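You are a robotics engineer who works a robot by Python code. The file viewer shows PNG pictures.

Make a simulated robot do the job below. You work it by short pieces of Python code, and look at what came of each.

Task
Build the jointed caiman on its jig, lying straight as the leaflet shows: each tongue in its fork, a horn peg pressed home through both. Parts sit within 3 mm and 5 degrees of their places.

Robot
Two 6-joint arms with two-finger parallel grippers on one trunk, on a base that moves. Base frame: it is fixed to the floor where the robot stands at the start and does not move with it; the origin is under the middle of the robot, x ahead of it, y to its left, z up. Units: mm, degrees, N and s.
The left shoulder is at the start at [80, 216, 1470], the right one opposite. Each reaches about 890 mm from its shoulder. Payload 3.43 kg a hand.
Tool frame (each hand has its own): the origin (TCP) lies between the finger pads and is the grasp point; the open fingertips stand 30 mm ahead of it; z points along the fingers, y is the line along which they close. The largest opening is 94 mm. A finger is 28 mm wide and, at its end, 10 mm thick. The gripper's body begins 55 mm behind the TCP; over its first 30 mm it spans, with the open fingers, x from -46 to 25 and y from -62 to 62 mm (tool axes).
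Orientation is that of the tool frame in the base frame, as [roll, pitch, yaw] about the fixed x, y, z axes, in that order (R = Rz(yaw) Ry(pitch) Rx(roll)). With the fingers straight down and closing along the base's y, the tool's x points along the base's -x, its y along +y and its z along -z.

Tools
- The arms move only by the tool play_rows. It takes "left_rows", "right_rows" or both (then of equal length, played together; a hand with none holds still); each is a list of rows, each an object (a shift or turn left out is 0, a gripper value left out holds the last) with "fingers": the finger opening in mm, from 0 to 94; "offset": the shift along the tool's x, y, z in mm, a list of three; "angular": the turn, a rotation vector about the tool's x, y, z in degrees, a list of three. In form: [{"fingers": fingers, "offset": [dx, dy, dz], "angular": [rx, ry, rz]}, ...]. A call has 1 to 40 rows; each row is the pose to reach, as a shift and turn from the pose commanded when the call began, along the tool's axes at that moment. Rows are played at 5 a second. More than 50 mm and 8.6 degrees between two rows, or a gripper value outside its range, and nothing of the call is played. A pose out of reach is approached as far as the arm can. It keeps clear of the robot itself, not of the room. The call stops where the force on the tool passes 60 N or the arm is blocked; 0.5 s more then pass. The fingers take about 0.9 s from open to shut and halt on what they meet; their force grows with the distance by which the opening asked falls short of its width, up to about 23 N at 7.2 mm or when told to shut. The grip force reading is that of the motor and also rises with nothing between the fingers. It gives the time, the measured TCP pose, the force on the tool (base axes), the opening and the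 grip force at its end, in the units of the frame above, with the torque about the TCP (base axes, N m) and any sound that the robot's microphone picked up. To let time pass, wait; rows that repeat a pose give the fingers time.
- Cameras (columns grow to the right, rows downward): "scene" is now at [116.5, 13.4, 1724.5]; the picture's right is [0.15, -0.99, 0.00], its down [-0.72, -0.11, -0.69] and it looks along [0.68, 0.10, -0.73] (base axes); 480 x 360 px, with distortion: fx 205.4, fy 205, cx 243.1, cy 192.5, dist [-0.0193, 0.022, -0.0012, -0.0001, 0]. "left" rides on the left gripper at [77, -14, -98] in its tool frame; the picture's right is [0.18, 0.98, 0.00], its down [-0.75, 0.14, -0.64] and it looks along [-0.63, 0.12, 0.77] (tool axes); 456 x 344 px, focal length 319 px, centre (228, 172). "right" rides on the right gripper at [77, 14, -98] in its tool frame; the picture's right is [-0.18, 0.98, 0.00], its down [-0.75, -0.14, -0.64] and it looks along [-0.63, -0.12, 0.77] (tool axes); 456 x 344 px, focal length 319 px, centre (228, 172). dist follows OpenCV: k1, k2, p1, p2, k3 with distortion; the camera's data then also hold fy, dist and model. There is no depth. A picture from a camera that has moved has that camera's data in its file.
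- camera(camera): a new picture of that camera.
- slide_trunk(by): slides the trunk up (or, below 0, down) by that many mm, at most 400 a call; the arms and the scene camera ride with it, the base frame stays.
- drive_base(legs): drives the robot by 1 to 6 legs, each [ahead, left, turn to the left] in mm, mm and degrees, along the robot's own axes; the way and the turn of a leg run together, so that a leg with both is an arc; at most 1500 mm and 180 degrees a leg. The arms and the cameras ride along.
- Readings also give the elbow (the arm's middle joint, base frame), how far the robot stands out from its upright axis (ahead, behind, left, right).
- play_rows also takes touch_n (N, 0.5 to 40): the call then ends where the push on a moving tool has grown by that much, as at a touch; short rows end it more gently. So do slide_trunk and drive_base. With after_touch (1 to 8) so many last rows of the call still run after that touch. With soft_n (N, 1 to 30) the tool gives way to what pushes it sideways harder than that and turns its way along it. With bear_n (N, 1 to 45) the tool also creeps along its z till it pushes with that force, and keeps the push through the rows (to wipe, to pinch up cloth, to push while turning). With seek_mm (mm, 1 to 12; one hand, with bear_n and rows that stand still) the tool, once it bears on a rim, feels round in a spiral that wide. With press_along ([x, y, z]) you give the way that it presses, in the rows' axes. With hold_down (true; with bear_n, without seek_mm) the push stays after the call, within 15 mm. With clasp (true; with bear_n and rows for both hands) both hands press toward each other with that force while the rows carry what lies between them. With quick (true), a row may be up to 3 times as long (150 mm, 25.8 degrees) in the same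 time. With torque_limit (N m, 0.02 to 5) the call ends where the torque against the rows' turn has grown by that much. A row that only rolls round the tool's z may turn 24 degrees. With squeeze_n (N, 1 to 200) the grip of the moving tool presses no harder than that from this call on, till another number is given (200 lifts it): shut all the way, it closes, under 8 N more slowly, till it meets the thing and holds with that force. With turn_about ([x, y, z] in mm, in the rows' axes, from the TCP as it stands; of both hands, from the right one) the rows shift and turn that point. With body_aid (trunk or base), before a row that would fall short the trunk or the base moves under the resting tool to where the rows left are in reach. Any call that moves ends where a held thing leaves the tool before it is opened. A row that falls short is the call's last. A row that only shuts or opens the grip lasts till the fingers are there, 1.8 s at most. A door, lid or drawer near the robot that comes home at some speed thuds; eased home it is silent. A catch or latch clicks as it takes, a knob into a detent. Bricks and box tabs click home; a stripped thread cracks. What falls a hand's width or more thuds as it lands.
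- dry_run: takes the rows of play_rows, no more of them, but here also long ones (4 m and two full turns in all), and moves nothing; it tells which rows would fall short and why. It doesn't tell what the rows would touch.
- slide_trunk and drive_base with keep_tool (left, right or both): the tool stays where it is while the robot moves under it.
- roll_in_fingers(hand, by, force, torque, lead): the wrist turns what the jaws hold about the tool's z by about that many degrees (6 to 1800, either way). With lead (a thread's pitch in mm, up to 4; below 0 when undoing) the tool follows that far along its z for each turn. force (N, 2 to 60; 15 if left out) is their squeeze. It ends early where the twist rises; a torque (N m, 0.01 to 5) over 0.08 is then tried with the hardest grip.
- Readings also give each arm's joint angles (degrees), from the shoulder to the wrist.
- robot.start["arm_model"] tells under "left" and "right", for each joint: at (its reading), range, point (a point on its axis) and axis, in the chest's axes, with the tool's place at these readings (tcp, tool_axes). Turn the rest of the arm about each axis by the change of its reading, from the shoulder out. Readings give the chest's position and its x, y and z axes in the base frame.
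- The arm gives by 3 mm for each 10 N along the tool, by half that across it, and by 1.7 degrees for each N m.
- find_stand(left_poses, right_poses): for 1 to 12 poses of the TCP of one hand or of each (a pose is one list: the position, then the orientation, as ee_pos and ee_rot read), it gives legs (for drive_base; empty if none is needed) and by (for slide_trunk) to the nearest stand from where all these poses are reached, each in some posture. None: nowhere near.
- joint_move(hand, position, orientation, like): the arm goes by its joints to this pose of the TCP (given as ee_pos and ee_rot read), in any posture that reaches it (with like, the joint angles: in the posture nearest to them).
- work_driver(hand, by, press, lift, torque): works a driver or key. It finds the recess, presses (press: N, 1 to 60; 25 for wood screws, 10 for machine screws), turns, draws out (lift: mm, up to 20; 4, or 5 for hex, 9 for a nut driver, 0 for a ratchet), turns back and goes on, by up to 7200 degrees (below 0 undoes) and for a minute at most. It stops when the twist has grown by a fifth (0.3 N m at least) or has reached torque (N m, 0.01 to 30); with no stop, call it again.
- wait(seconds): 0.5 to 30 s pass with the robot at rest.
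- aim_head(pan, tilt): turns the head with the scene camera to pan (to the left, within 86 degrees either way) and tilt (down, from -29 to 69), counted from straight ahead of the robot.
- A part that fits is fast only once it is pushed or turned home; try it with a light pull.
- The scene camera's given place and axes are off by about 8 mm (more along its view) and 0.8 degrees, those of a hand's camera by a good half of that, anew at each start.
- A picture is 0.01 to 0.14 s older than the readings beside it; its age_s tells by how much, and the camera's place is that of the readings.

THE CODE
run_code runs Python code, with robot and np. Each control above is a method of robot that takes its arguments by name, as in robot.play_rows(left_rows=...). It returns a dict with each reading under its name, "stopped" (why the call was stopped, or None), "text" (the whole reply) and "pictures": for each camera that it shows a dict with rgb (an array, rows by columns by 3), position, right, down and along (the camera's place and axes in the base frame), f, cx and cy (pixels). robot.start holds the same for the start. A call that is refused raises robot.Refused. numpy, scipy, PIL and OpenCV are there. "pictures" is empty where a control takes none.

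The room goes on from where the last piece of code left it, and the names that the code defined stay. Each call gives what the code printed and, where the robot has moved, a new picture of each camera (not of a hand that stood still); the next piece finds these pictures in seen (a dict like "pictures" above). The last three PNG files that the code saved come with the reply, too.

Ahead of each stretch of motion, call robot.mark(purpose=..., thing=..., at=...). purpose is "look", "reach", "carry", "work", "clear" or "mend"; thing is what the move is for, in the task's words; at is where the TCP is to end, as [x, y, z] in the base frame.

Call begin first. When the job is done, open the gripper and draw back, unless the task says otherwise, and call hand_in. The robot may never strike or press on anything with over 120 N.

Request:
begin()

```text
The code runs in /workdir/runs/start0.
time_s: 0.0
left_ee_pos: [455.2, 566.0, 1001.0]
left_ee_rot: [-179.9, 0.0, -179.9]
left_force: [0.4, -0.4, 0.4]
left_ft_torque: [0.01, 0.0, 0.0]
left_opening: 94.1
left_grip_force: 0.1
left_joint angles: [43.0, 26.9, 0.0, 77.6, 0.0, -104.6, -43.0]
left_elbow: [224.7, 352.1, 1160.9]
right_ee_pos: [555.1, -252.9, 980.1]
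right_ee_rot: [179.8, 0.0, -180.0]
right_force: [-1.4, 0.6, 0.8]
right_ft_torque: [-0.02, -0.01, -0.01]
right_opening: 94.0
right_grip_force: 0.1
right_joint angles: [4.5, 20.3, 0.0, 84.0, 0.0, -104.3, -4.5]
right_elbow: [240.0, -227.8, 1142.8]
trunk travel left (down, up): [-801.0, 39.0]
robot x, y, heading: [1.3, -0.2, -0.2]
stands out: [602.0, 332.0, 628.0, 315.0]
chest position: [1.2, -0.5, 1468.7]
chest axes: [[1.0, 0.0, -0.0002], [0.0, 1.0, -0.0001], [0.0002, 0.0001, 1.0]]
head pan, tilt: [8.8, 46.7]
at 0 s; pictures: scene, right, left
```

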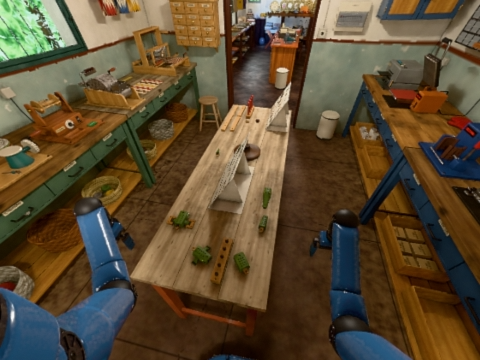

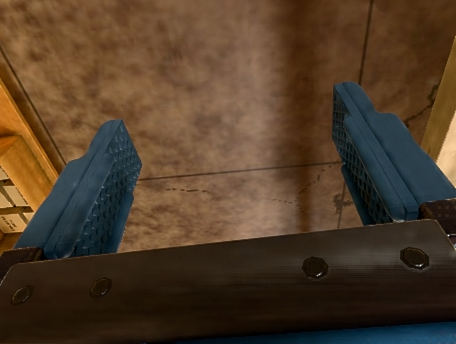

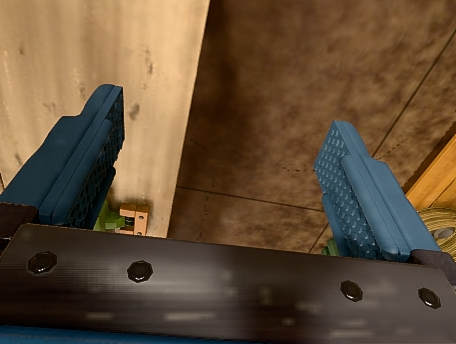

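```python
from PIL import Image
import cv2, json
print(robot.start.keys())
P=robot.start['pictures']
for k,v in P.items():
    print(k,{a:(b if a!='rgb' else b.shape) for a,b in v.items()})
im=Image.fromarray(P['scene']['rgb'])
im.crop((130,120,310,330)).resize((1080,1260),Image.BICUBIC).save('a.png')
im.resize((1440,1080),Image.BICUBIC).save('b.png')
print(robot.start['arm_model'])
print(robot.start['text'])
```

```text
dict_keys(['stopped', 'text', 'time_s', 'left_ee_pos', 'left_ee_rot', 'left_force', 'left_ft_torque', 'left_opening', 'left_grip_force', 'left_joint angles', 'left_elbow', 'right_ee_pos', 'right_ee_rot', 'right_force', 'right_ft_torque', 'right_opening', 'right_grip_force', 'right_joint angles', 'right_elbow', 'trunk travel left (down, up)', 'robot x, y, heading', 'stands out', 'chest position', 'chest axes', 'head pan, tilt', 'pictures', 'arm_model'])
scene {'position': array([ 116.5,   13.4, 1724.5]), 'right': array([ 0.1525, -0.9883,  0.    ]), 'down': array([-0.7194, -0.111 , -0.6856]), 'along': array([ 0.6776,  0.1045, -0.7279]), 'f': 205.4, 'cx': 243.1, 'cy': 192.5, 'fy': 205.0, 'dist': array([-0.0193,  0.022 , -0.0012, -0.0001,  0.    ]), 'model': 'radial', 'age_s': 0.049, 'rgb': (360, 480, 3)}
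right {'position': array([ 479.2, -239.6, 1078.5]), 'right': array([ 0.1848,  0.9828, -0.0014]), 'down': array([ 0.7539, -0.1408,  0.6418]), 'along': array([ 0.6305, -0.1196, -0.7669]), 'f': 319.1, 'cx': 228.0, 'cy': 172.0, 'age_s': 0.036, 'rgb': (344, 456, 3)}
left {'position': array([ 380.2,  551.6, 1099.4]), 'right': array([-1.825e-01,  9.832e-01, -5.000e-04]), 'down': array([0.7543, 0.1403, 0.6413]), 'along': array([ 0.6306,  0.1166, -0.7673]), 'f': 319.1, 'cx': 228.0, 'cy': 172.0, 'age_s': 0.042, 'rgb': (344, 456, 3)}
{'left': {'at': [42.97, 26.95, 0.0, 77.64, 0.0, -104.59, -42.97], 'range': [[-107.0, 107.0], [-66.0, 124.0], [0.0, 0.0], [2.0, 147.0], [-164.0, 164.0], [-115.0, 115.0], [-172.0, 172.0]], 'point': [[79.6, 215.5, 102.1], [79.7, 215.5, 0.2], [115.7, 249.1, -96.7], [224.0, 350.0, -306.0], [302.8, 423.4, -316.2], [455.7, 565.8, -261.8], [455.7, 565.8, -331.8]], 'axis': [[-0.0002, -0.0001, 1.0], [0.6816, -0.7317, 0.0001], [0.0, 0.0, 0.0], [0.6816, -0.7317, 0.0001], [-0.7081, -0.6596, -0.252], [0.6816, -0.7317, 0.0001], [-0.0002, -0.0001, 1.0]], 'slides': [False, False, False, False, False, False, False], 'tcp': [455.8, 565.8, -466.8], 'tool_axes': [[-1.0, 0.0, -0.0002], [0.0, 1.0, 0.0001], [0.0002, 0.0001, -1.0]]}, 'right': {'at': [4.54, 20.3, 0.0, 83.98, 0.0, -104.28, -4.54], 'range': [[-107.0, 107.0], [-66.0, 124.0], [0.0, 0.0], [2.0, 147.0], [-164.0, 164.0], [-115.0, 115.0], [-172.0, 172.0]], 'point': [[79.6, -215.7, 102.1], [79.7, -215.7, 0.2], [117.3, -218.7, -101.8], [239.7, -228.4, -326.8], [347.0, -236.9, -337.6], [555.6, -253.5, -284.3], [555.6, -253.5, -354.3]], 'axis': [[0.0002, 0.0001, -1.0], [-0.0791, -0.9969, -0.0001], [0.0, 0.0, 0.0], [-0.0791, -0.9969, -0.0001], [0.966, -0.0767, 0.2469], [-0.0791, -0.9969, 0.0], [0.0003, 0.0, -1.0]], 'slides':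 [False, False, False, False, False, False, False], 'tcp': [555.6, -253.5, -489.3], 'tool_axes': [[-1.0, 0.0, -0.0003], [0.0, 1.0, 0.0], [0.0003, 0.0, -1.0]]}}
time_s: 0.0
left_ee_pos: [455.2, 566.0, 1001.0]
left_ee_rot: [-179.9, 0.0, -179.9]
left_force: [0.4, -0.4, 0.4]
left_ft_torque: [0.01, 0.0, 0.0]
left_opening: 94.1
left_grip_force: 0.1
left_joint angles: [43.0, 26.9, 0.0, 77.6, 0.0, -104.6, -43.0]
left_elbow: [224.7, 352.1, 1160.9]
right_ee_pos: [555.1, -252.9, 980.1]
right_ee_rot: [179.8, 0.0, -180.0]
right_force: [-1.4, 0.6, 0.8]
right_ft_torque: [-0.02, -0.01, -0.01]
right_opening: 94.0
right_grip_force: 0.1
right_joint angles: [4.5, 20.3, 0.0, 84.0, 0.0, -104.3, -4.5]
right_elbow: [240.0, -227.8, 1142.8]
trunk travel left (down, up): [-801.0, 39.0]
robot x, y, heading: [1.3, -0.2, -0.2]
stands out: [602.0, 332.0, 628.0, 315.0]
chest position: [1.2, -0.5, 1468.7]
chest axes: [[1.0, 0.0, -0.0002], [0.0, 1.0, -0.0001], [0.0002, 0.0001, 1.0]]
head pan, tilt: [8.8, 46.7]
at 0 s; pictures: a.png, b.png
```

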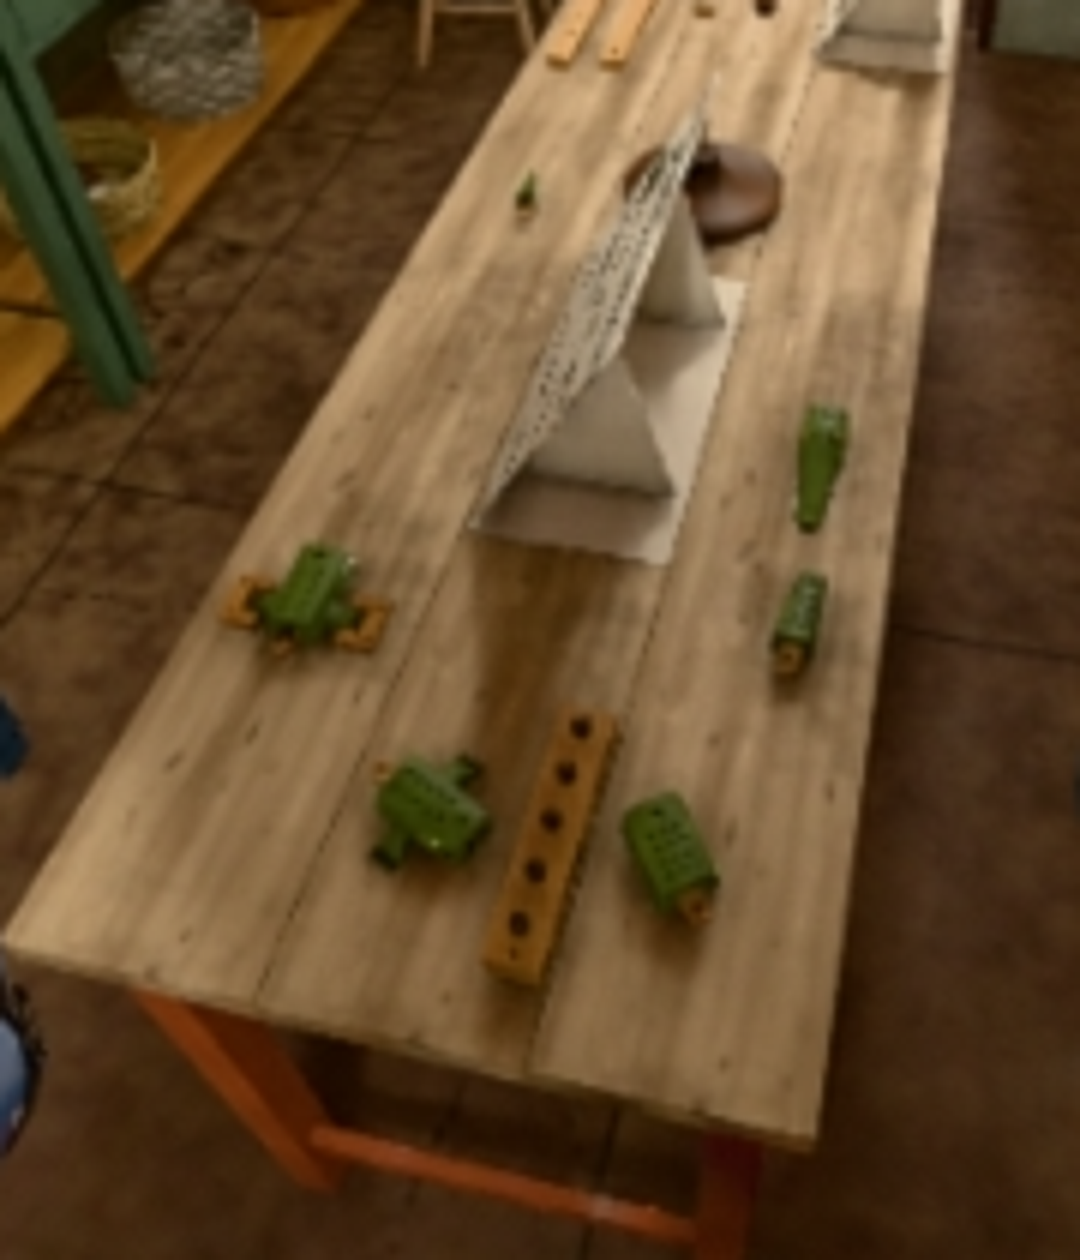

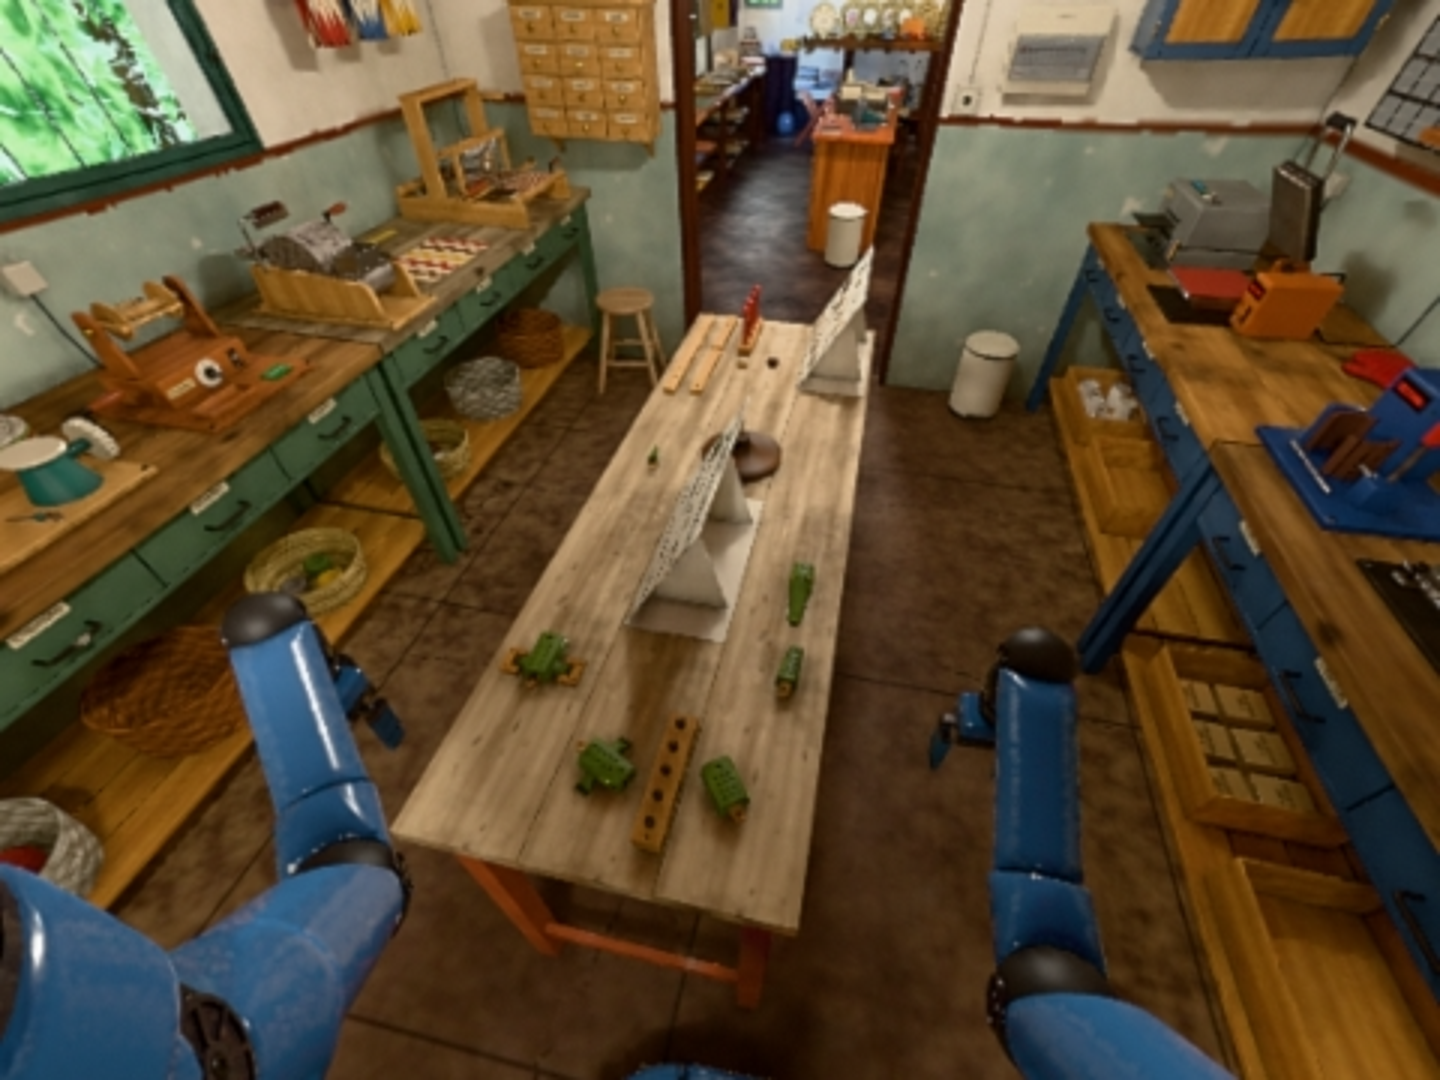

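```python
from scipy.spatial.transform import Rotation as Rot
def ray(p,u,v):
    if 'dist' in p and p.get('dist') is not None:
        K=np.array([[p['f'],0,p['cx']],[0,p.get('fy',p['f']),p['cy']],[0,0,1]])
        x,y=cv2.undistortPoints(np.array([[[u,v]]],float),K,np.array(p['dist']))[0,0]
    else:
        x,y=(u-p['cx'])/p['f'],(v-p['cy'])/p['f']
    d=x*np.array(p['right'])+y*np.array(p['down'])+np.array(p['along'])
    return np.array(p['position'],float),d/np.linalg.norm(d)
def onz(p,u,v,z):
    o,d=ray(p,u,v); return o+d*(z-o[2])/d[2]
def proj(p,X):
    X=np.atleast_2d(np.array(X,float))-np.array(p['position'])
    c=np.stack([X@np.array(p['right']),X@np.array(p['down']),X@np.array(p['along'])],1)
    x,y=c[:,0]/c[:,2],c[:,1]/c[:,2]
    if p.get('dist') is not None:
        k1,k2,p1,p2,k3=p['dist']; r2=x*x+y*y; g=1+k1*r2+k2*r2**2+k3*r2**3
        x,y=x*g+2*p1*x*y+p2*(r2+2*x*x), y*g+p1*(r2+2*y*y)+2*p2*x*y
    return np.stack([x*p['f']+p['cx'],y*p.get('fy',p['f'])+p['cy']],1)
def tri(obs):
    A=np.zeros((3,3));b=np.zeros(3)
    for p,u,v in obs:
        o,d=ray(p,u,v);M=np.eye(3)-np.outer(d,d);A+=M;b+=M@o
    X=np.linalg.solve(A,b)
    return X,[np.round(proj(p,X)[0]-[u,v],1) for p,u,v in obs]
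def avg(cam,n=6):
    ps=[robot.camera(camera=cam)['pictures'][cam] for i in range(n)]
    p=dict(ps[-1]); p['rgb']=np.mean([q['rgb'].astype(float) for q in ps],0).round().astype(np.uint8); return p
def crop(p,box,s,name,grid=0):
    x0,y0,x1,y1=box
    im=cv2.resize(p['rgb'][y0:y1,x0:x1],None,fx=s,fy=s,interpolation=cv2.INTER_CUBIC)
    if grid:
        for x in range((x0//grid+1)*grid,x1,grid):
            X=int((x-x0+.5)*s); cv2.line(im,(X,0),(X,10),(255,255,0),1); cv2.putText(im,str(x),(X-12,22),0,.4,(255,255,0),1)
        for y in range((y0//grid+1)*grid,y1,grid):
            Y=int((y-y0+.5)*s); cv2.line(im,(0,Y),(10,Y),(255,255,0),1); cv2.putText(im,str(y),(12,Y+4),0,.4,(255,255,0),1)
    Image.fromarray(im).save(name)
np.set_printoptions(precision=1,suppress=True)
S0=avg('scene');L0=avg('left')
crop(L0,(70,170,200,260),8,'a.png',10)
crop(S0,(155,195,275,295),10,'b.png',10)
for z in (700,750,800,850,900):
    print(z,onz(L0,210,0,z),onz(L0,168,236,z),'|',onz(S0,130.5,277,z),onz(S0,233,105,z),onz(S0,266,311,z),onz(S0,292,110,z))
```

```text
700 [464.3 546.4 700. ] [890.7 526.5 700. ] | [415.2 623.6 700. ] [2419.3  486.   700. ] [367.7 -51.1 700. ] [2394.4 -183.1  700. ]
750 [453.8 547.1 750. ] [826.8 529.6 750. ] | [400.6 593.8 750. ] [2306.9  462.9  750. ] [355.4 -47.9 750. ] [2283.2 -173.5  750. ]
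800 [443.2 547.7 800. ] [762.9 532.8 800. ] | [386. 564. 800.] [2194.6  439.8  800. ] [343.2 -44.8 800. ] [2172.  -163.9  800. ]
850 [432.7 548.4 850. ] [699.  535.9 850. ] | [371.4 534.3 850. ] [2082.2  416.8  850. ] [330.9 -41.6 850. ] [2060.9 -154.3  850. ]
900 [422.2 549.  900. ] [635.1 539.1 900. ] | [356.9 504.5 900. ] [1969.8  393.7  900. ] [318.7 -38.5 900. ] [1949.7 -144.7  900. ]
at 0 s; pictures: a.png, b.png
```

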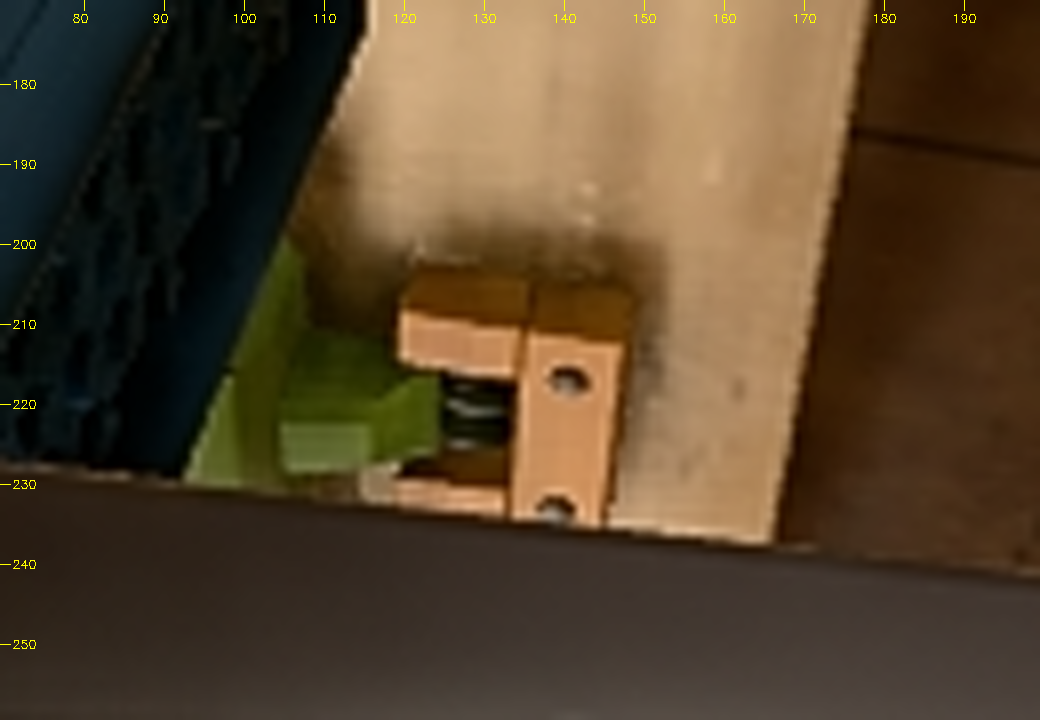

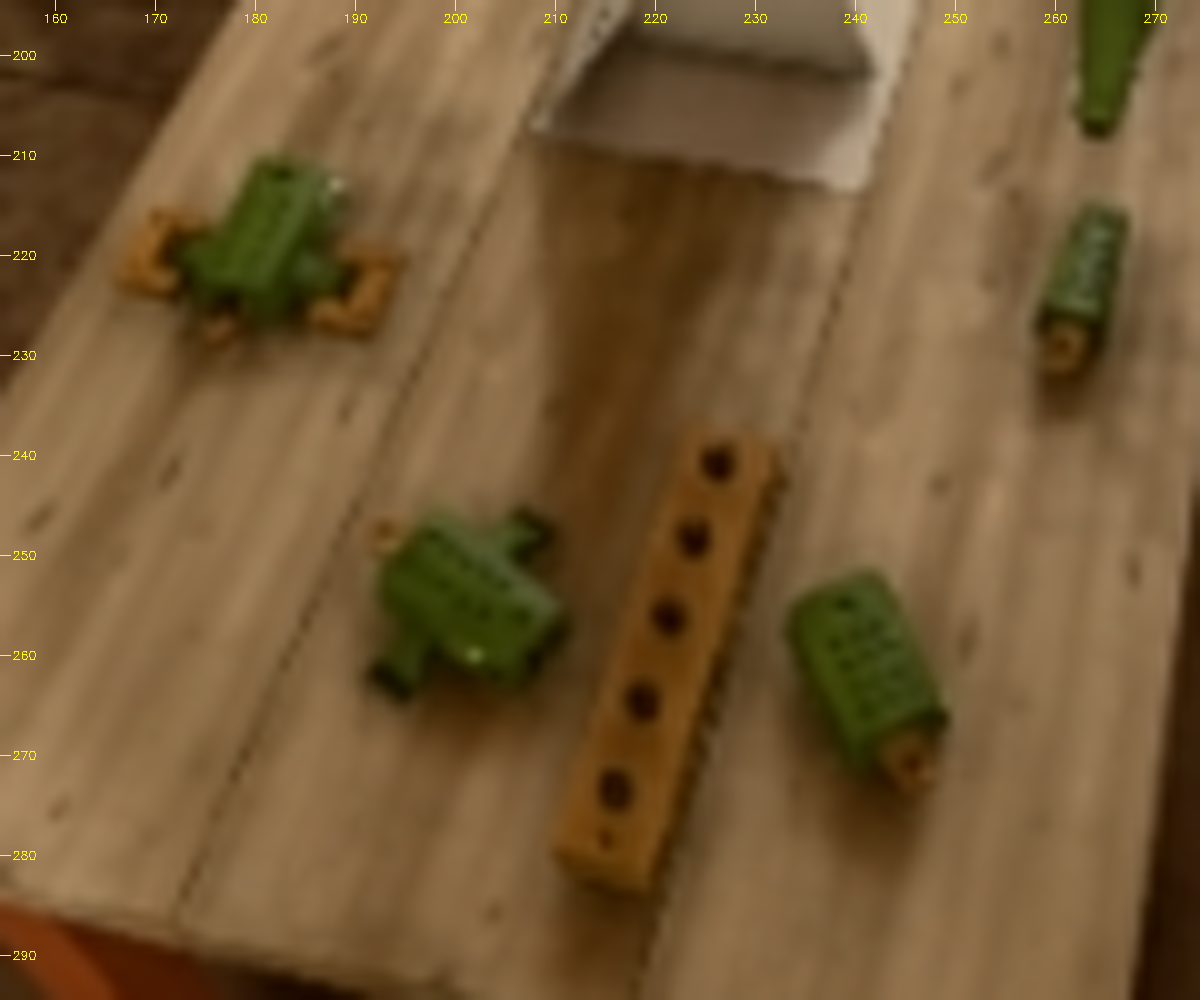

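```python
def ortho(p,z,xr,yr,s,name,grid=100):
    # image: up = +x, left = +y
    xs=np.arange(xr[1],xr[0],-1/s); ys=np.arange(yr[1],yr[0],-1/s)
    X,Y=np.meshgrid(xs,ys,indexing='ij')
    Pp=np.stack([X.ravel(),Y.ravel(),np.full(X.size,z)],1)
    uv=proj(p,Pp).astype(np.float32)
    bad=((Pp-p['position'])@p['along'])<=0; uv[bad]=-10
    im=cv2.remap(p['rgb'],uv[:,0].reshape(X.shape),uv[:,1].reshape(X.shape),cv2.INTER_CUBIC)
    if grid:
      for x in np.arange(np.ceil(xr[0]/grid)*grid,xr[1],grid):
        r=int((xr[1]-x)*s); cv2.line(im,(0,r),(14,r),(255,255,0),1); cv2.putText(im,str(int(x)),(16,r+4),0,.4,(255,255,0),1)
        for y in np.arange(np.ceil(yr[0]/grid)*grid,yr[1],grid):
            cv2.circle(im,(int((yr[1]-y)*s),r),1,(0,255,255),-1)
      for y in np.arange(np.ceil(yr[0]/grid)*grid,yr[1],grid):
        c=int((yr[1]-y)*s); cv2.line(im,(c,0),(c,14),(255,255,0),1); cv2.putText(im,str(int(y)),(c-14,26),0,.4,(255,255,0),1)
    if name: Image.fromarray(im).save(name)
    return im
ortho(S0,822,(250,2300),(-300,700),0.65,'a.png')
ortho(S0,0,(-200,3200),(-1800,2400),0.3,'b.png',200)
ortho(S0,900,(-200,3200),(-1800,2400),0.3,'c.png',200)
print(tri([(S0,166.5,222.5),(L0,147.5,212)]))
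```

```text
(array([671.9, 506.8, 835.8]), [array([-0.2, -0.6]), array([-0.8, -2.5])])
at 0 s; pictures: a.png, b.png, c.png
```

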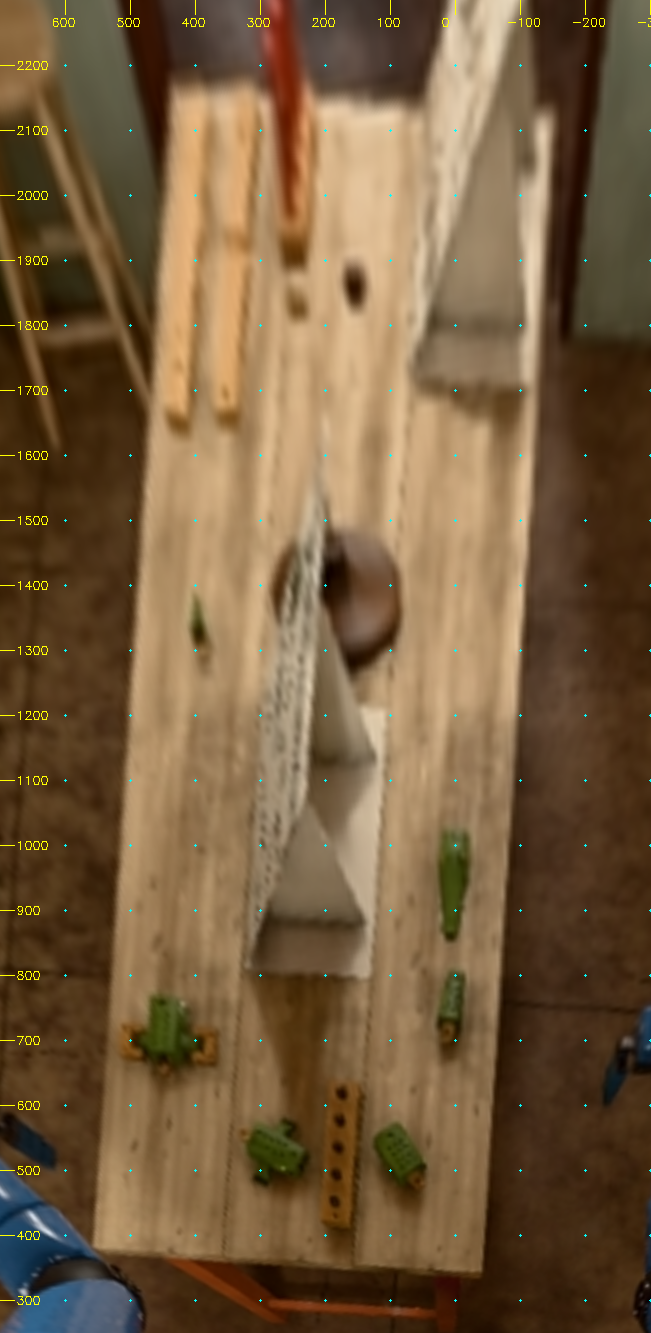

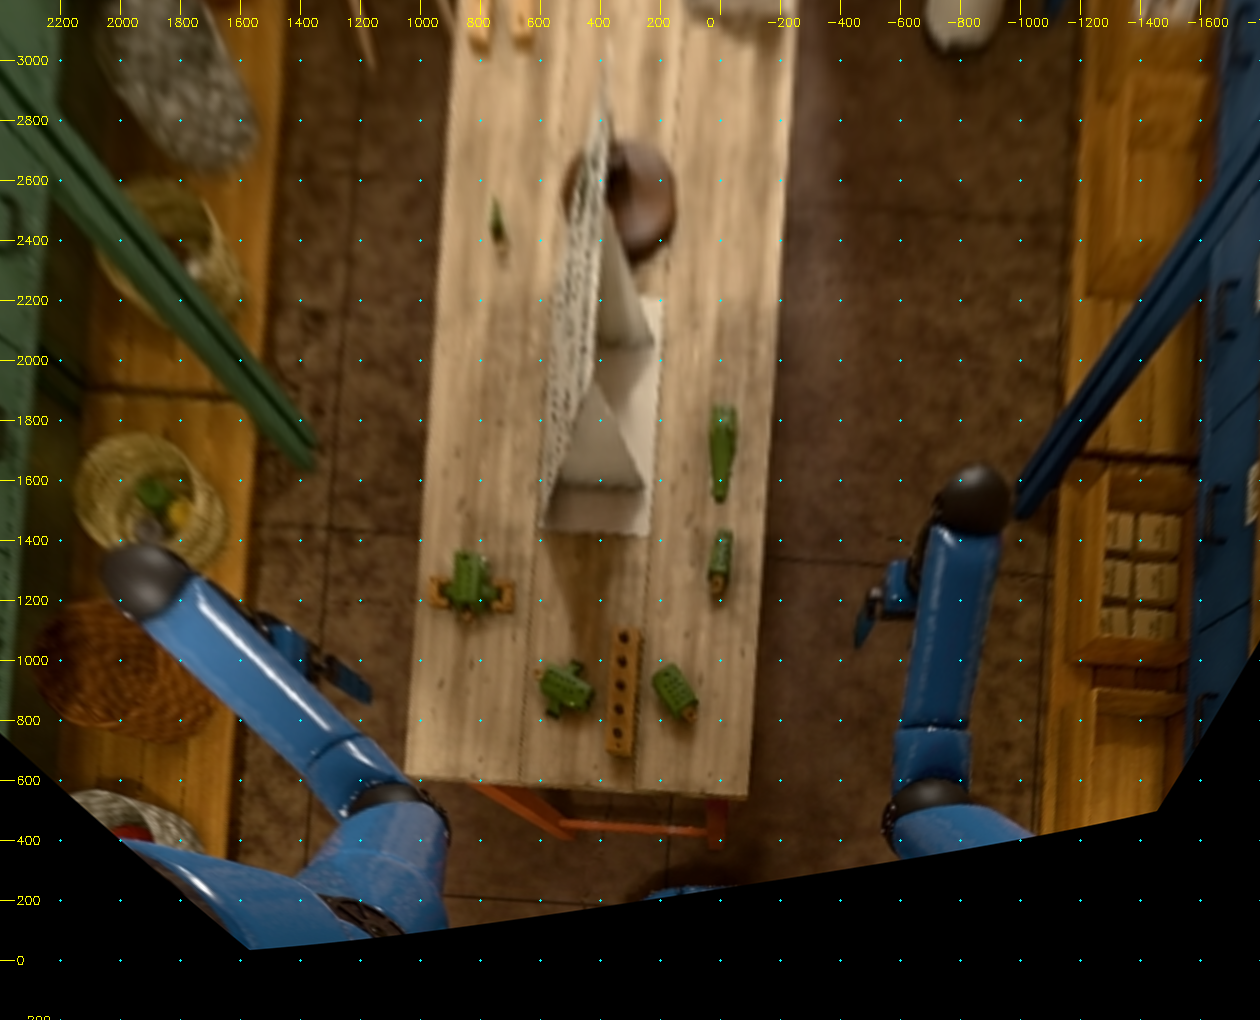

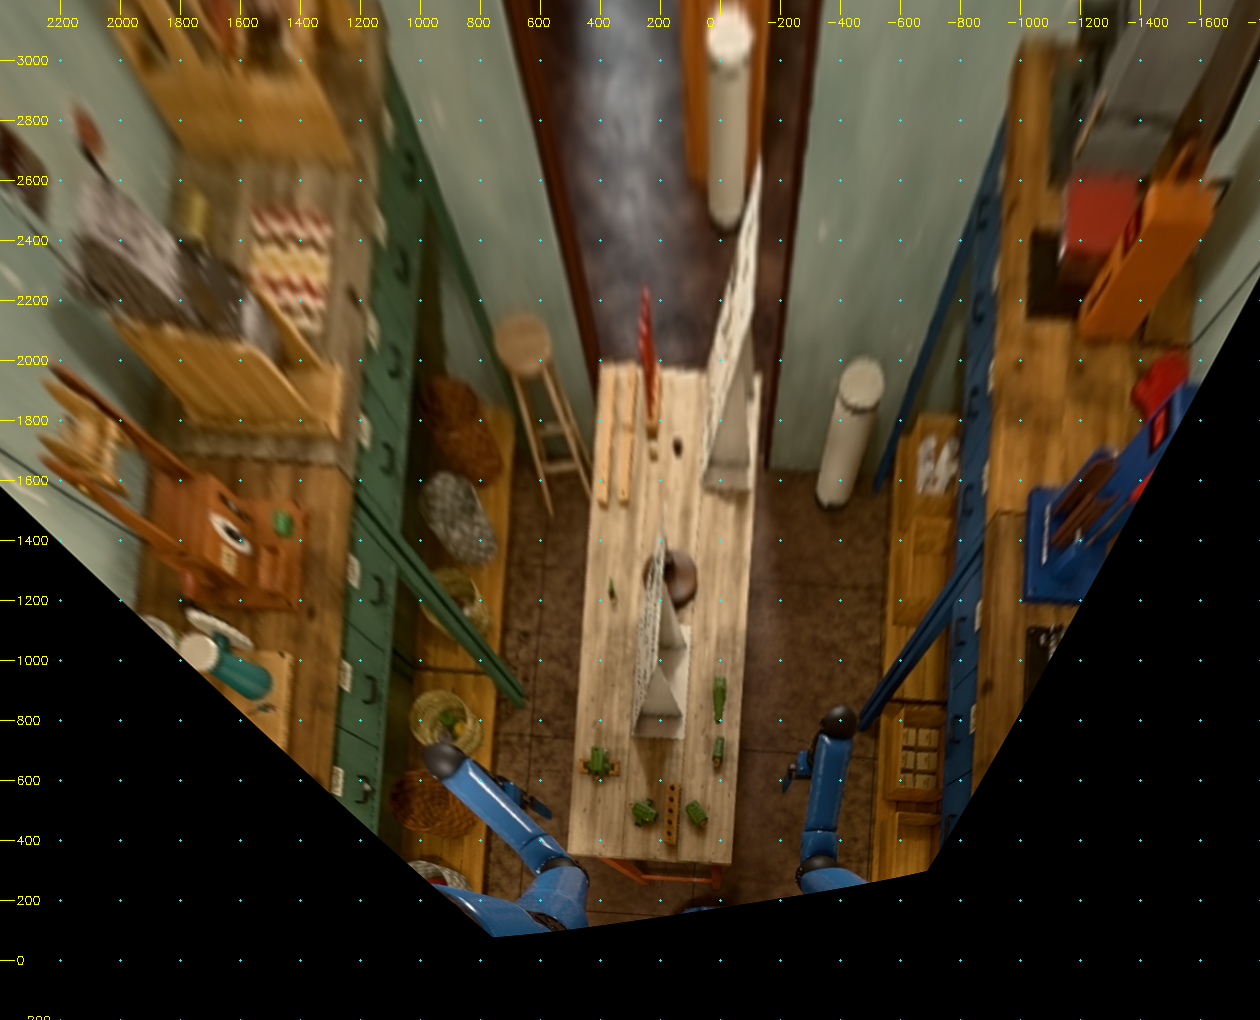

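```python
from scipy.optimize import least_squares
AM=robot.start['arm_model']
ST={k:v for k,v in robot.start.items() if k not in('pictures','arm_model')}
def upd(r):
    for k,v in r.items():
        if k not in('pictures',): ST[k]=v
    return r
def Rof(e): return Rot.from_euler('xyz',e,degrees=True).as_matrix()
def Eof(R): return Rot.from_matrix(R).as_euler('xyz',degrees=True)
def Rz(a): return Rot.from_euler('z',a,degrees=True).as_matrix()
def Ry(a): return Rot.from_euler('y',a,degrees=True).as_matrix()
def Rx(a): return Rot.from_euler('x',a,degrees=True).as_matrix()
DOWN=np.diag([-1.,1,-1])
def RT(yaw,tilt=0): return Rz(yaw)@Ry(-tilt)@DOWN   # camera looks toward yaw; tilt>0: fingers point ahead
def pose(h): return np.array(ST[h+'_ee_pos'],float),Rof(ST[h+'_ee_rot'])
def fk(h,q):
    m=AM[h]; R=np.eye(3); t=np.zeros(3); pts=[]
    for i in range(7):
        p=np.array(m['point'][i]); pts.append(R@p+t)
        a=np.array(m['axis'][i])
        if np.linalg.norm(a)<.5: continue
        Ri=Rot.from_rotvec(a/np.linalg.norm(a)*np.radians(q[i]-m['at'][i])).as_matrix()
        t=R@(p-Ri@p)+t; R=R@Ri
    return R@np.array(m['tcp'])+t, R@np.array(m['tool_axes']).T, pts
def ik(h,p,R,stand=None,q0=None):
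    # stand=(x,y,heading,chest z)
    if stand is None: stand=(*ST['robot x, y, heading'],ST['chest position'][2])
    C=np.array([stand[0],stand[1],stand[3]]);Rc=Rz(stand[2])
    pl=Rc.T@(np.array(p)-C);Rl=Rc.T@R
    idx=[0,1,3,4,5,6]; rg=np.array(AM[h]['range'])[idx]
    q0=np.array(ST[h+'_joint angles'] if q0 is None else q0,float)
    def f(x):
        q=np.zeros(7);q[idx]=x;a,b,_=fk(h,q)
        return np.r_[a-pl,200*Rot.from_matrix(b@Rl.T).as_rotvec()]
    s=least_squares(f,np.clip(q0[idx],rg[:,0]+.1,rg[:,1]-.1),bounds=(rg[:,0],rg[:,1]),max_nfev=60)
    q=np.zeros(7);q[idx]=s.x;pts=fk(h,q)[2]
    return q,round(float(np.linalg.norm(s.fun)),1),Rc@pts[3]+C
print(RT(0,20)[:,2])
for cz in (1200,1280,1350):
  st=(115,280,-4,cz); print('chest',cz)
  for nm,h,p,R in [('head','right',(905,0,856),RT(0,25)),('tail','right',(735,5,856),RT(0,0)),('belly','right',(510,85,860),RT(25,0)),('bellyL','left',(510,85,860),RT(25,0)),('hips','left',(510,270,860),RT(-110,0)),
     ('pegR','right',(440,180,880),RT(0)),('pegL','left',(440,180,880),RT(0)),('pegL2','left',(600,180,880),RT(0)),('hole1','left',(660,445,900),RT(0)),('belly place','left',(800,435,860),RT(0)),('headplace','right',(600,450,856),RT(0,25)),('hover','right',(665,27,980),RT(0))]:
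    print(nm,*ik(h,p,R,st))
for z in (1000,1050,1100,1150): print(z,onz(S0,246,140,z),onz(S0,232.5,179.5,z))
crop(S0,(195,120,275,225),10,'a.png',10)
```

```text
[ 0.3  0.  -0.9]
chest 1200
head [  1.3  56.3   0.   42.4   2.3 -73.8  -5.5] 0.0 [ 500.3   29.5 1030.2]
tail [   1.6   39.2    0.    77.8   -0.  -115.    -5.6] 11.8 [436.1  34.2 943. ]
belly [  -8.5   -3.9    0.   135.7   -0.  -115.   -20.5] 68.9 [191.5  60.2 836.1]
bellyL [ -49.4   28.     0.    95.5    0.  -115.    78.4] 39.0 [330.4 326.8 897.5]
hips [ -32.1    3.2    0.   127.9    0.  -115.   -73.9] 66.8 [255.8 455.7 840.5]
pegR [ -28.9  -11.9    0.   145.9    0.  -115.    24.9] 78.6 [144.9  43.2 837.9]
pegL [ -49.3    5.7    0.   127.6    0.  -115.    53.3] 76.0 [253.2 430.8 843.4]
pegL2 [ -34.4   27.1    0.    99.4    0.  -115.    38.4] 51.8 [364.6 366.6 894.4]
hole1 [  -1.6   18.4    0.   114.4    0.  -115.     5.6] 75.2 [358.1 474.8 868. ]
belly place [  -1.3   45.9    0.    67.1    0.  -113.     5.3] 0.0 [494.5 463.2 974.9]
headplace [ -53.5   31.7    0.    89.   -19.3 -103.1   42.1] 0.0 [323.7 228.1 911.4]
hover [  -0.2   27.7    0.   112.2   -0.  -115.    -3.8] 106.0 [380.1  46.  896.5]
chest 1280
head [  1.3  63.8   0.   12.5   2.9 -51.3  -6.6] 0.4 [ 519.4   27.7 1153.3]
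tail [   1.6   36.     0.    70.1   -0.  -106.1   -5.6] 0.0 [ 421.1   35.7 1008.7]
belly [  -8.5   -2.8    0.   124.1   -0.  -115.   -20.5] 26.1 [198.7  60.8 916.4]
bellyL [ -49.4   27.     0.    86.2    0.  -113.2   78.4] 0.0 [327.2 331.  974. ]
hips [ -32.1    4.     0.   116.6    0.  -115.   -73.9] 23.6 [259.8 452.8 921.3]
pegR [ -28.9  -10.6    0.   134.5    0.  -115.    24.9] 36.4 [151.9  46.5 917.2]
pegL [ -49.3    6.     0.   116.9    0.  -115.    53.3] 33.1 [254.2 429.5 923.7]
pegL2 [ -34.4   26.5    0.    90.     0.  -115.    38.4] 7.1 [362.2 368.5 972.4]
hole1 [  -1.6   17.8    0.   104.5    0.  -115.     5.6] 32.4 [355.  475.1 946.6]
belly place [  -1.3   43.     0.    58.1    0.  -101.1    5.3] 0.0 [ 482.5  464.3 1040.4]
headplace [-53.5  27.6   0.   80.8 -18.7 -91.5  46.2] 0.0 [310.1 212.1 976.4]
hover [  -0.2   25.     0.   105.    -0.  -115.    -3.8] 66.1 [366.   46.9 967.6]
chest 1350
head [  1.2  57.7   0.   12.5   3.1 -41.9  -6.9] 23.7 [ 504.2   29.5 1187.9]
tail [  1.6  35.1   0.   59.   -0.  -94.1  -5.6] 0.0 [ 417.2   36.1 1075.2]
belly [  -8.5   -2.4    0.   113.3    0.  -110.9  -20.5] 0.0 [201.   60.9 986.6]
bellyL [ -49.4   24.8    0.    77.     0.  -101.7   78.4] 0.0 [ 320.1  340.6 1036.7]
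hips [ -32.1    3.8    0.   106.2    0.  -110.   -73.9] 0.0 [258.8 453.5 991.1]
pegR [ -28.9   -8.5    0.   123.1    0.  -114.6   24.9] 0.0 [164.1  52.2 986.3]
pegL [ -49.3    6.7    0.   106.4    0.  -113.1   53.3] 0.0 [256.8 426.  994.7]
pegL2 [ -34.4   24.2    0.    81.4    0.  -105.7   38.4] 0.0 [ 352.5  376.2 1034.9]
hole1 [  -1.6   17.7    0.    95.1    0.  -112.8    5.6] 0.0 [ 354.3  475.2 1016.3]
belly place [ -1.3  43.7   0.   44.2   0.  -87.9   5.3] 0.0 [ 485.3  464.  1113.6]
headplace [-53.5  26.4   0.   70.2 -19.  -80.3  50. ] 0.0 [ 305.7  207.  1042. ]
hover [  -0.2   24.3    0.    96.9   -0.  -115.    -3.8] 28.4 [ 362.    47.2 1035.2]
1000 [1250.   169.5 1000. ] [ 873.7  185.5 1000. ]
1050 [1171.8  158.7 1050. ] [ 821.5  173.6 1050. ]
1100 [1093.5  147.9 1100. ] [ 769.2  161.7 1100. ]
1150 [1015.3  137.2 1150. ] [ 716.9  149.8 1150. ]
at 0 s; pictures: a.png
```

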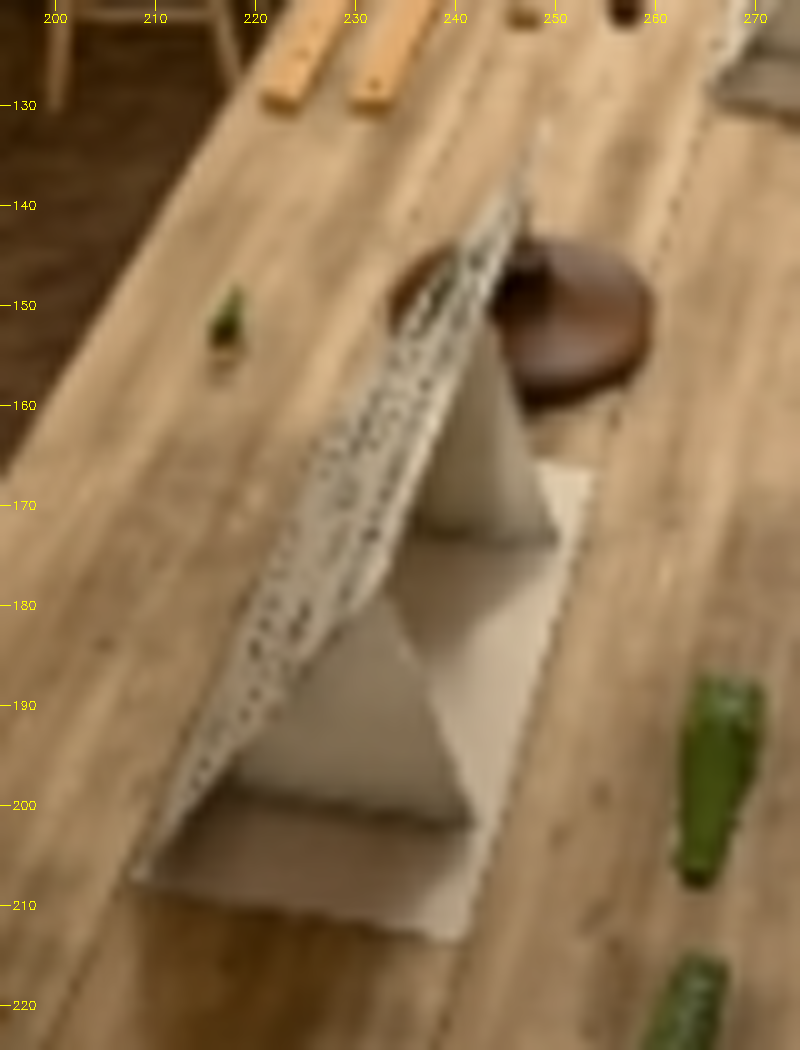

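```python
robot.mark(purpose="look",thing="floor to the left of the table",at=ST['left_ee_pos'])
r=upd(robot.aim_head(pan=55,tilt=55))
S1=avg('scene',3)
crop(S1,(0,0,480,360),2.5,'a.png')
ortho(S1,0,(-1200,1800),(-400,2000),0.35,'b.png',200);
```

```text
at 2 s; pictures: scene, a.png, b.png
```

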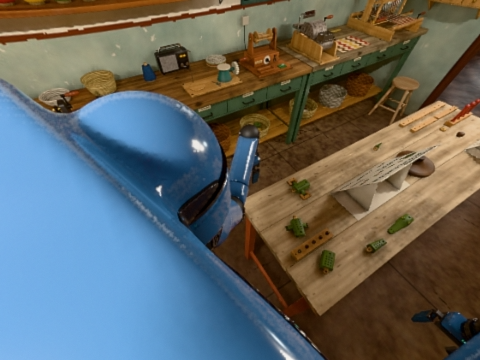

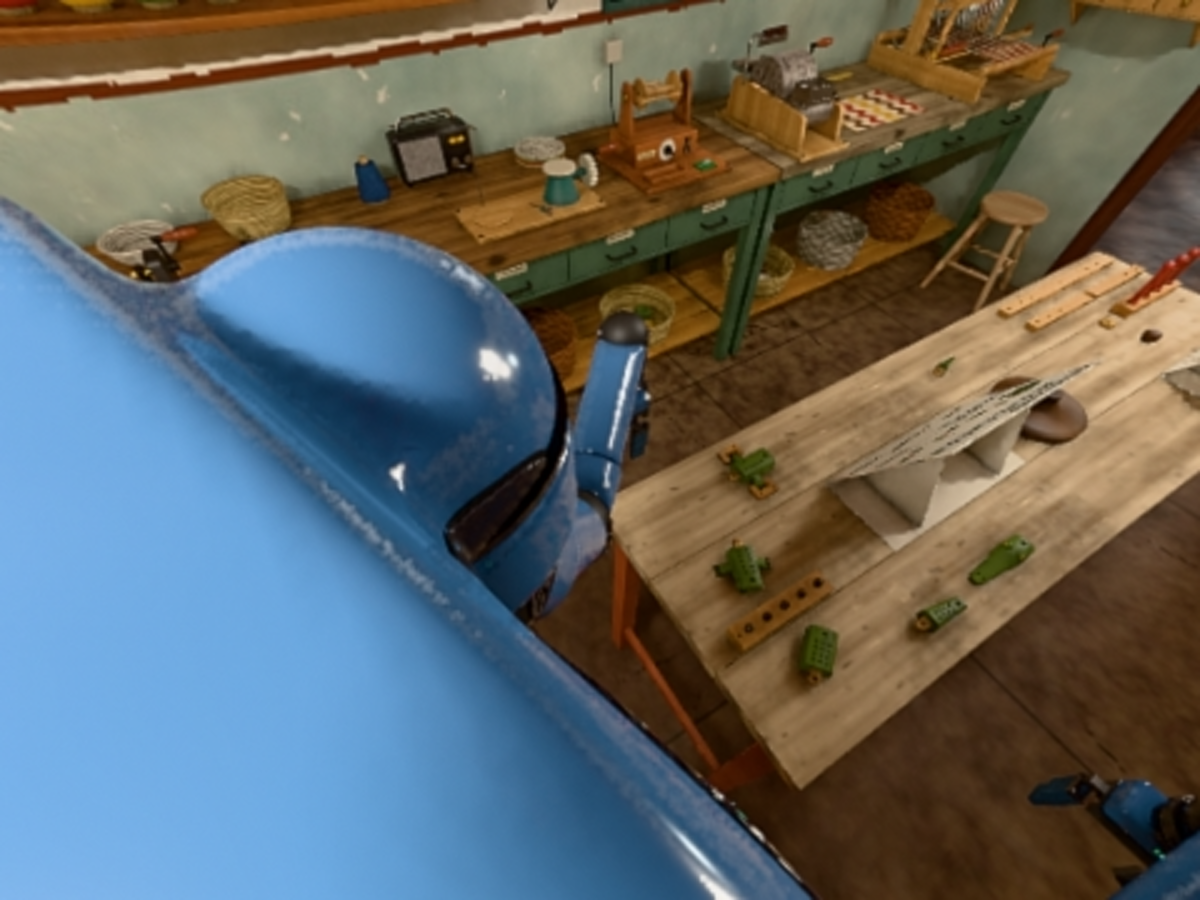

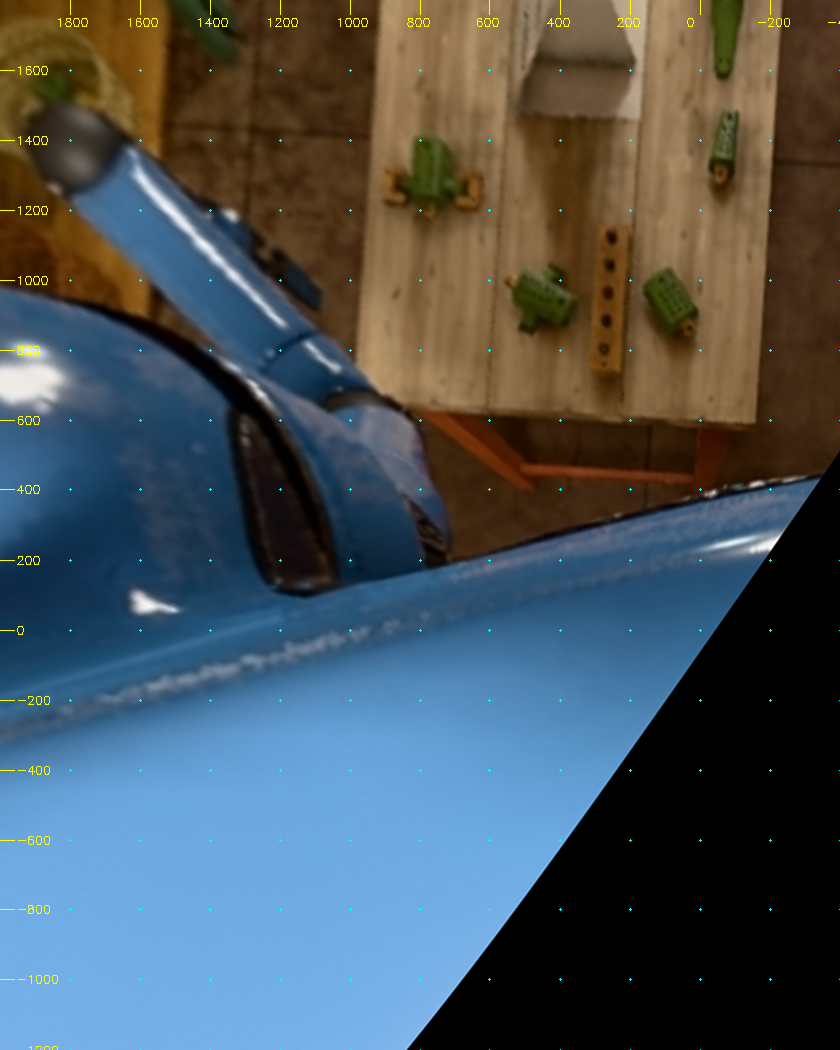

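```python
robot.mark(purpose="reach",thing="caiman parts, jig and leaflet",at=[635,-10,980])
r=upd(robot.drive_base(legs=[[100,275,-4]])); print(r['text'])
r=upd(robot.aim_head(pan=0,tilt=54))
S2=avg('scene');R2=avg('right')
crop(S2,(130,90,350,310),5,'a.png',20)
crop(R2,(0,0,456,344),2.5,'b.png',50)
```

```text
time_s: 7.9
left_ee_pos: [598.0, 797.0, 1002.3]
left_ee_rot: [-180.0, -0.1, 176.2]
left_force: [-0.4, 0.4, -0.5]
left_ft_torque: [-0.04, 0.01, 0.01]
left_opening: 94.1
left_grip_force: 0.1
left_joint angles: [43.0, 26.9, 0.0, 77.7, 0.0, -104.6, -43.0]
left_elbow: [351.3, 594.9, 1164.3]
right_ee_pos: [642.3, -26.7, 980.4]
right_ee_rot: [-180.0, 0.1, 176.1]
right_force: [0.7, -0.1, -0.3]
right_ft_torque: [-0.03, 0.0, -0.01]
right_opening: 94.0
right_grip_force: 0.0
right_joint angles: [4.5, 20.3, 0.0, 84.0, 0.0, -104.3, -4.5]
right_elbow: [327.4, 20.4, 1142.2]
trunk travel left (down, up): [-801.0, 39.0]
robot x, y, heading: [105.6, 262.8, -3.9]
stands out: [602.0, 387.0, 628.0, 382.0]
chest position: [105.0, 261.3, 1469.1]
chest axes: [[0.9978, -0.0658, -0.0002], [0.0658, 0.9978, -0.0001], [0.0002, 0.0001, 1.0]]
head pan, tilt: [55.0, 55.0]
stops so far: 1
stopped in leg 1: the robot was blocked (the scanner: something stands in the base's way); the commanded pose is now the measured one
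at 10 s; pictures: scene, right, left, a.png, b.png
```

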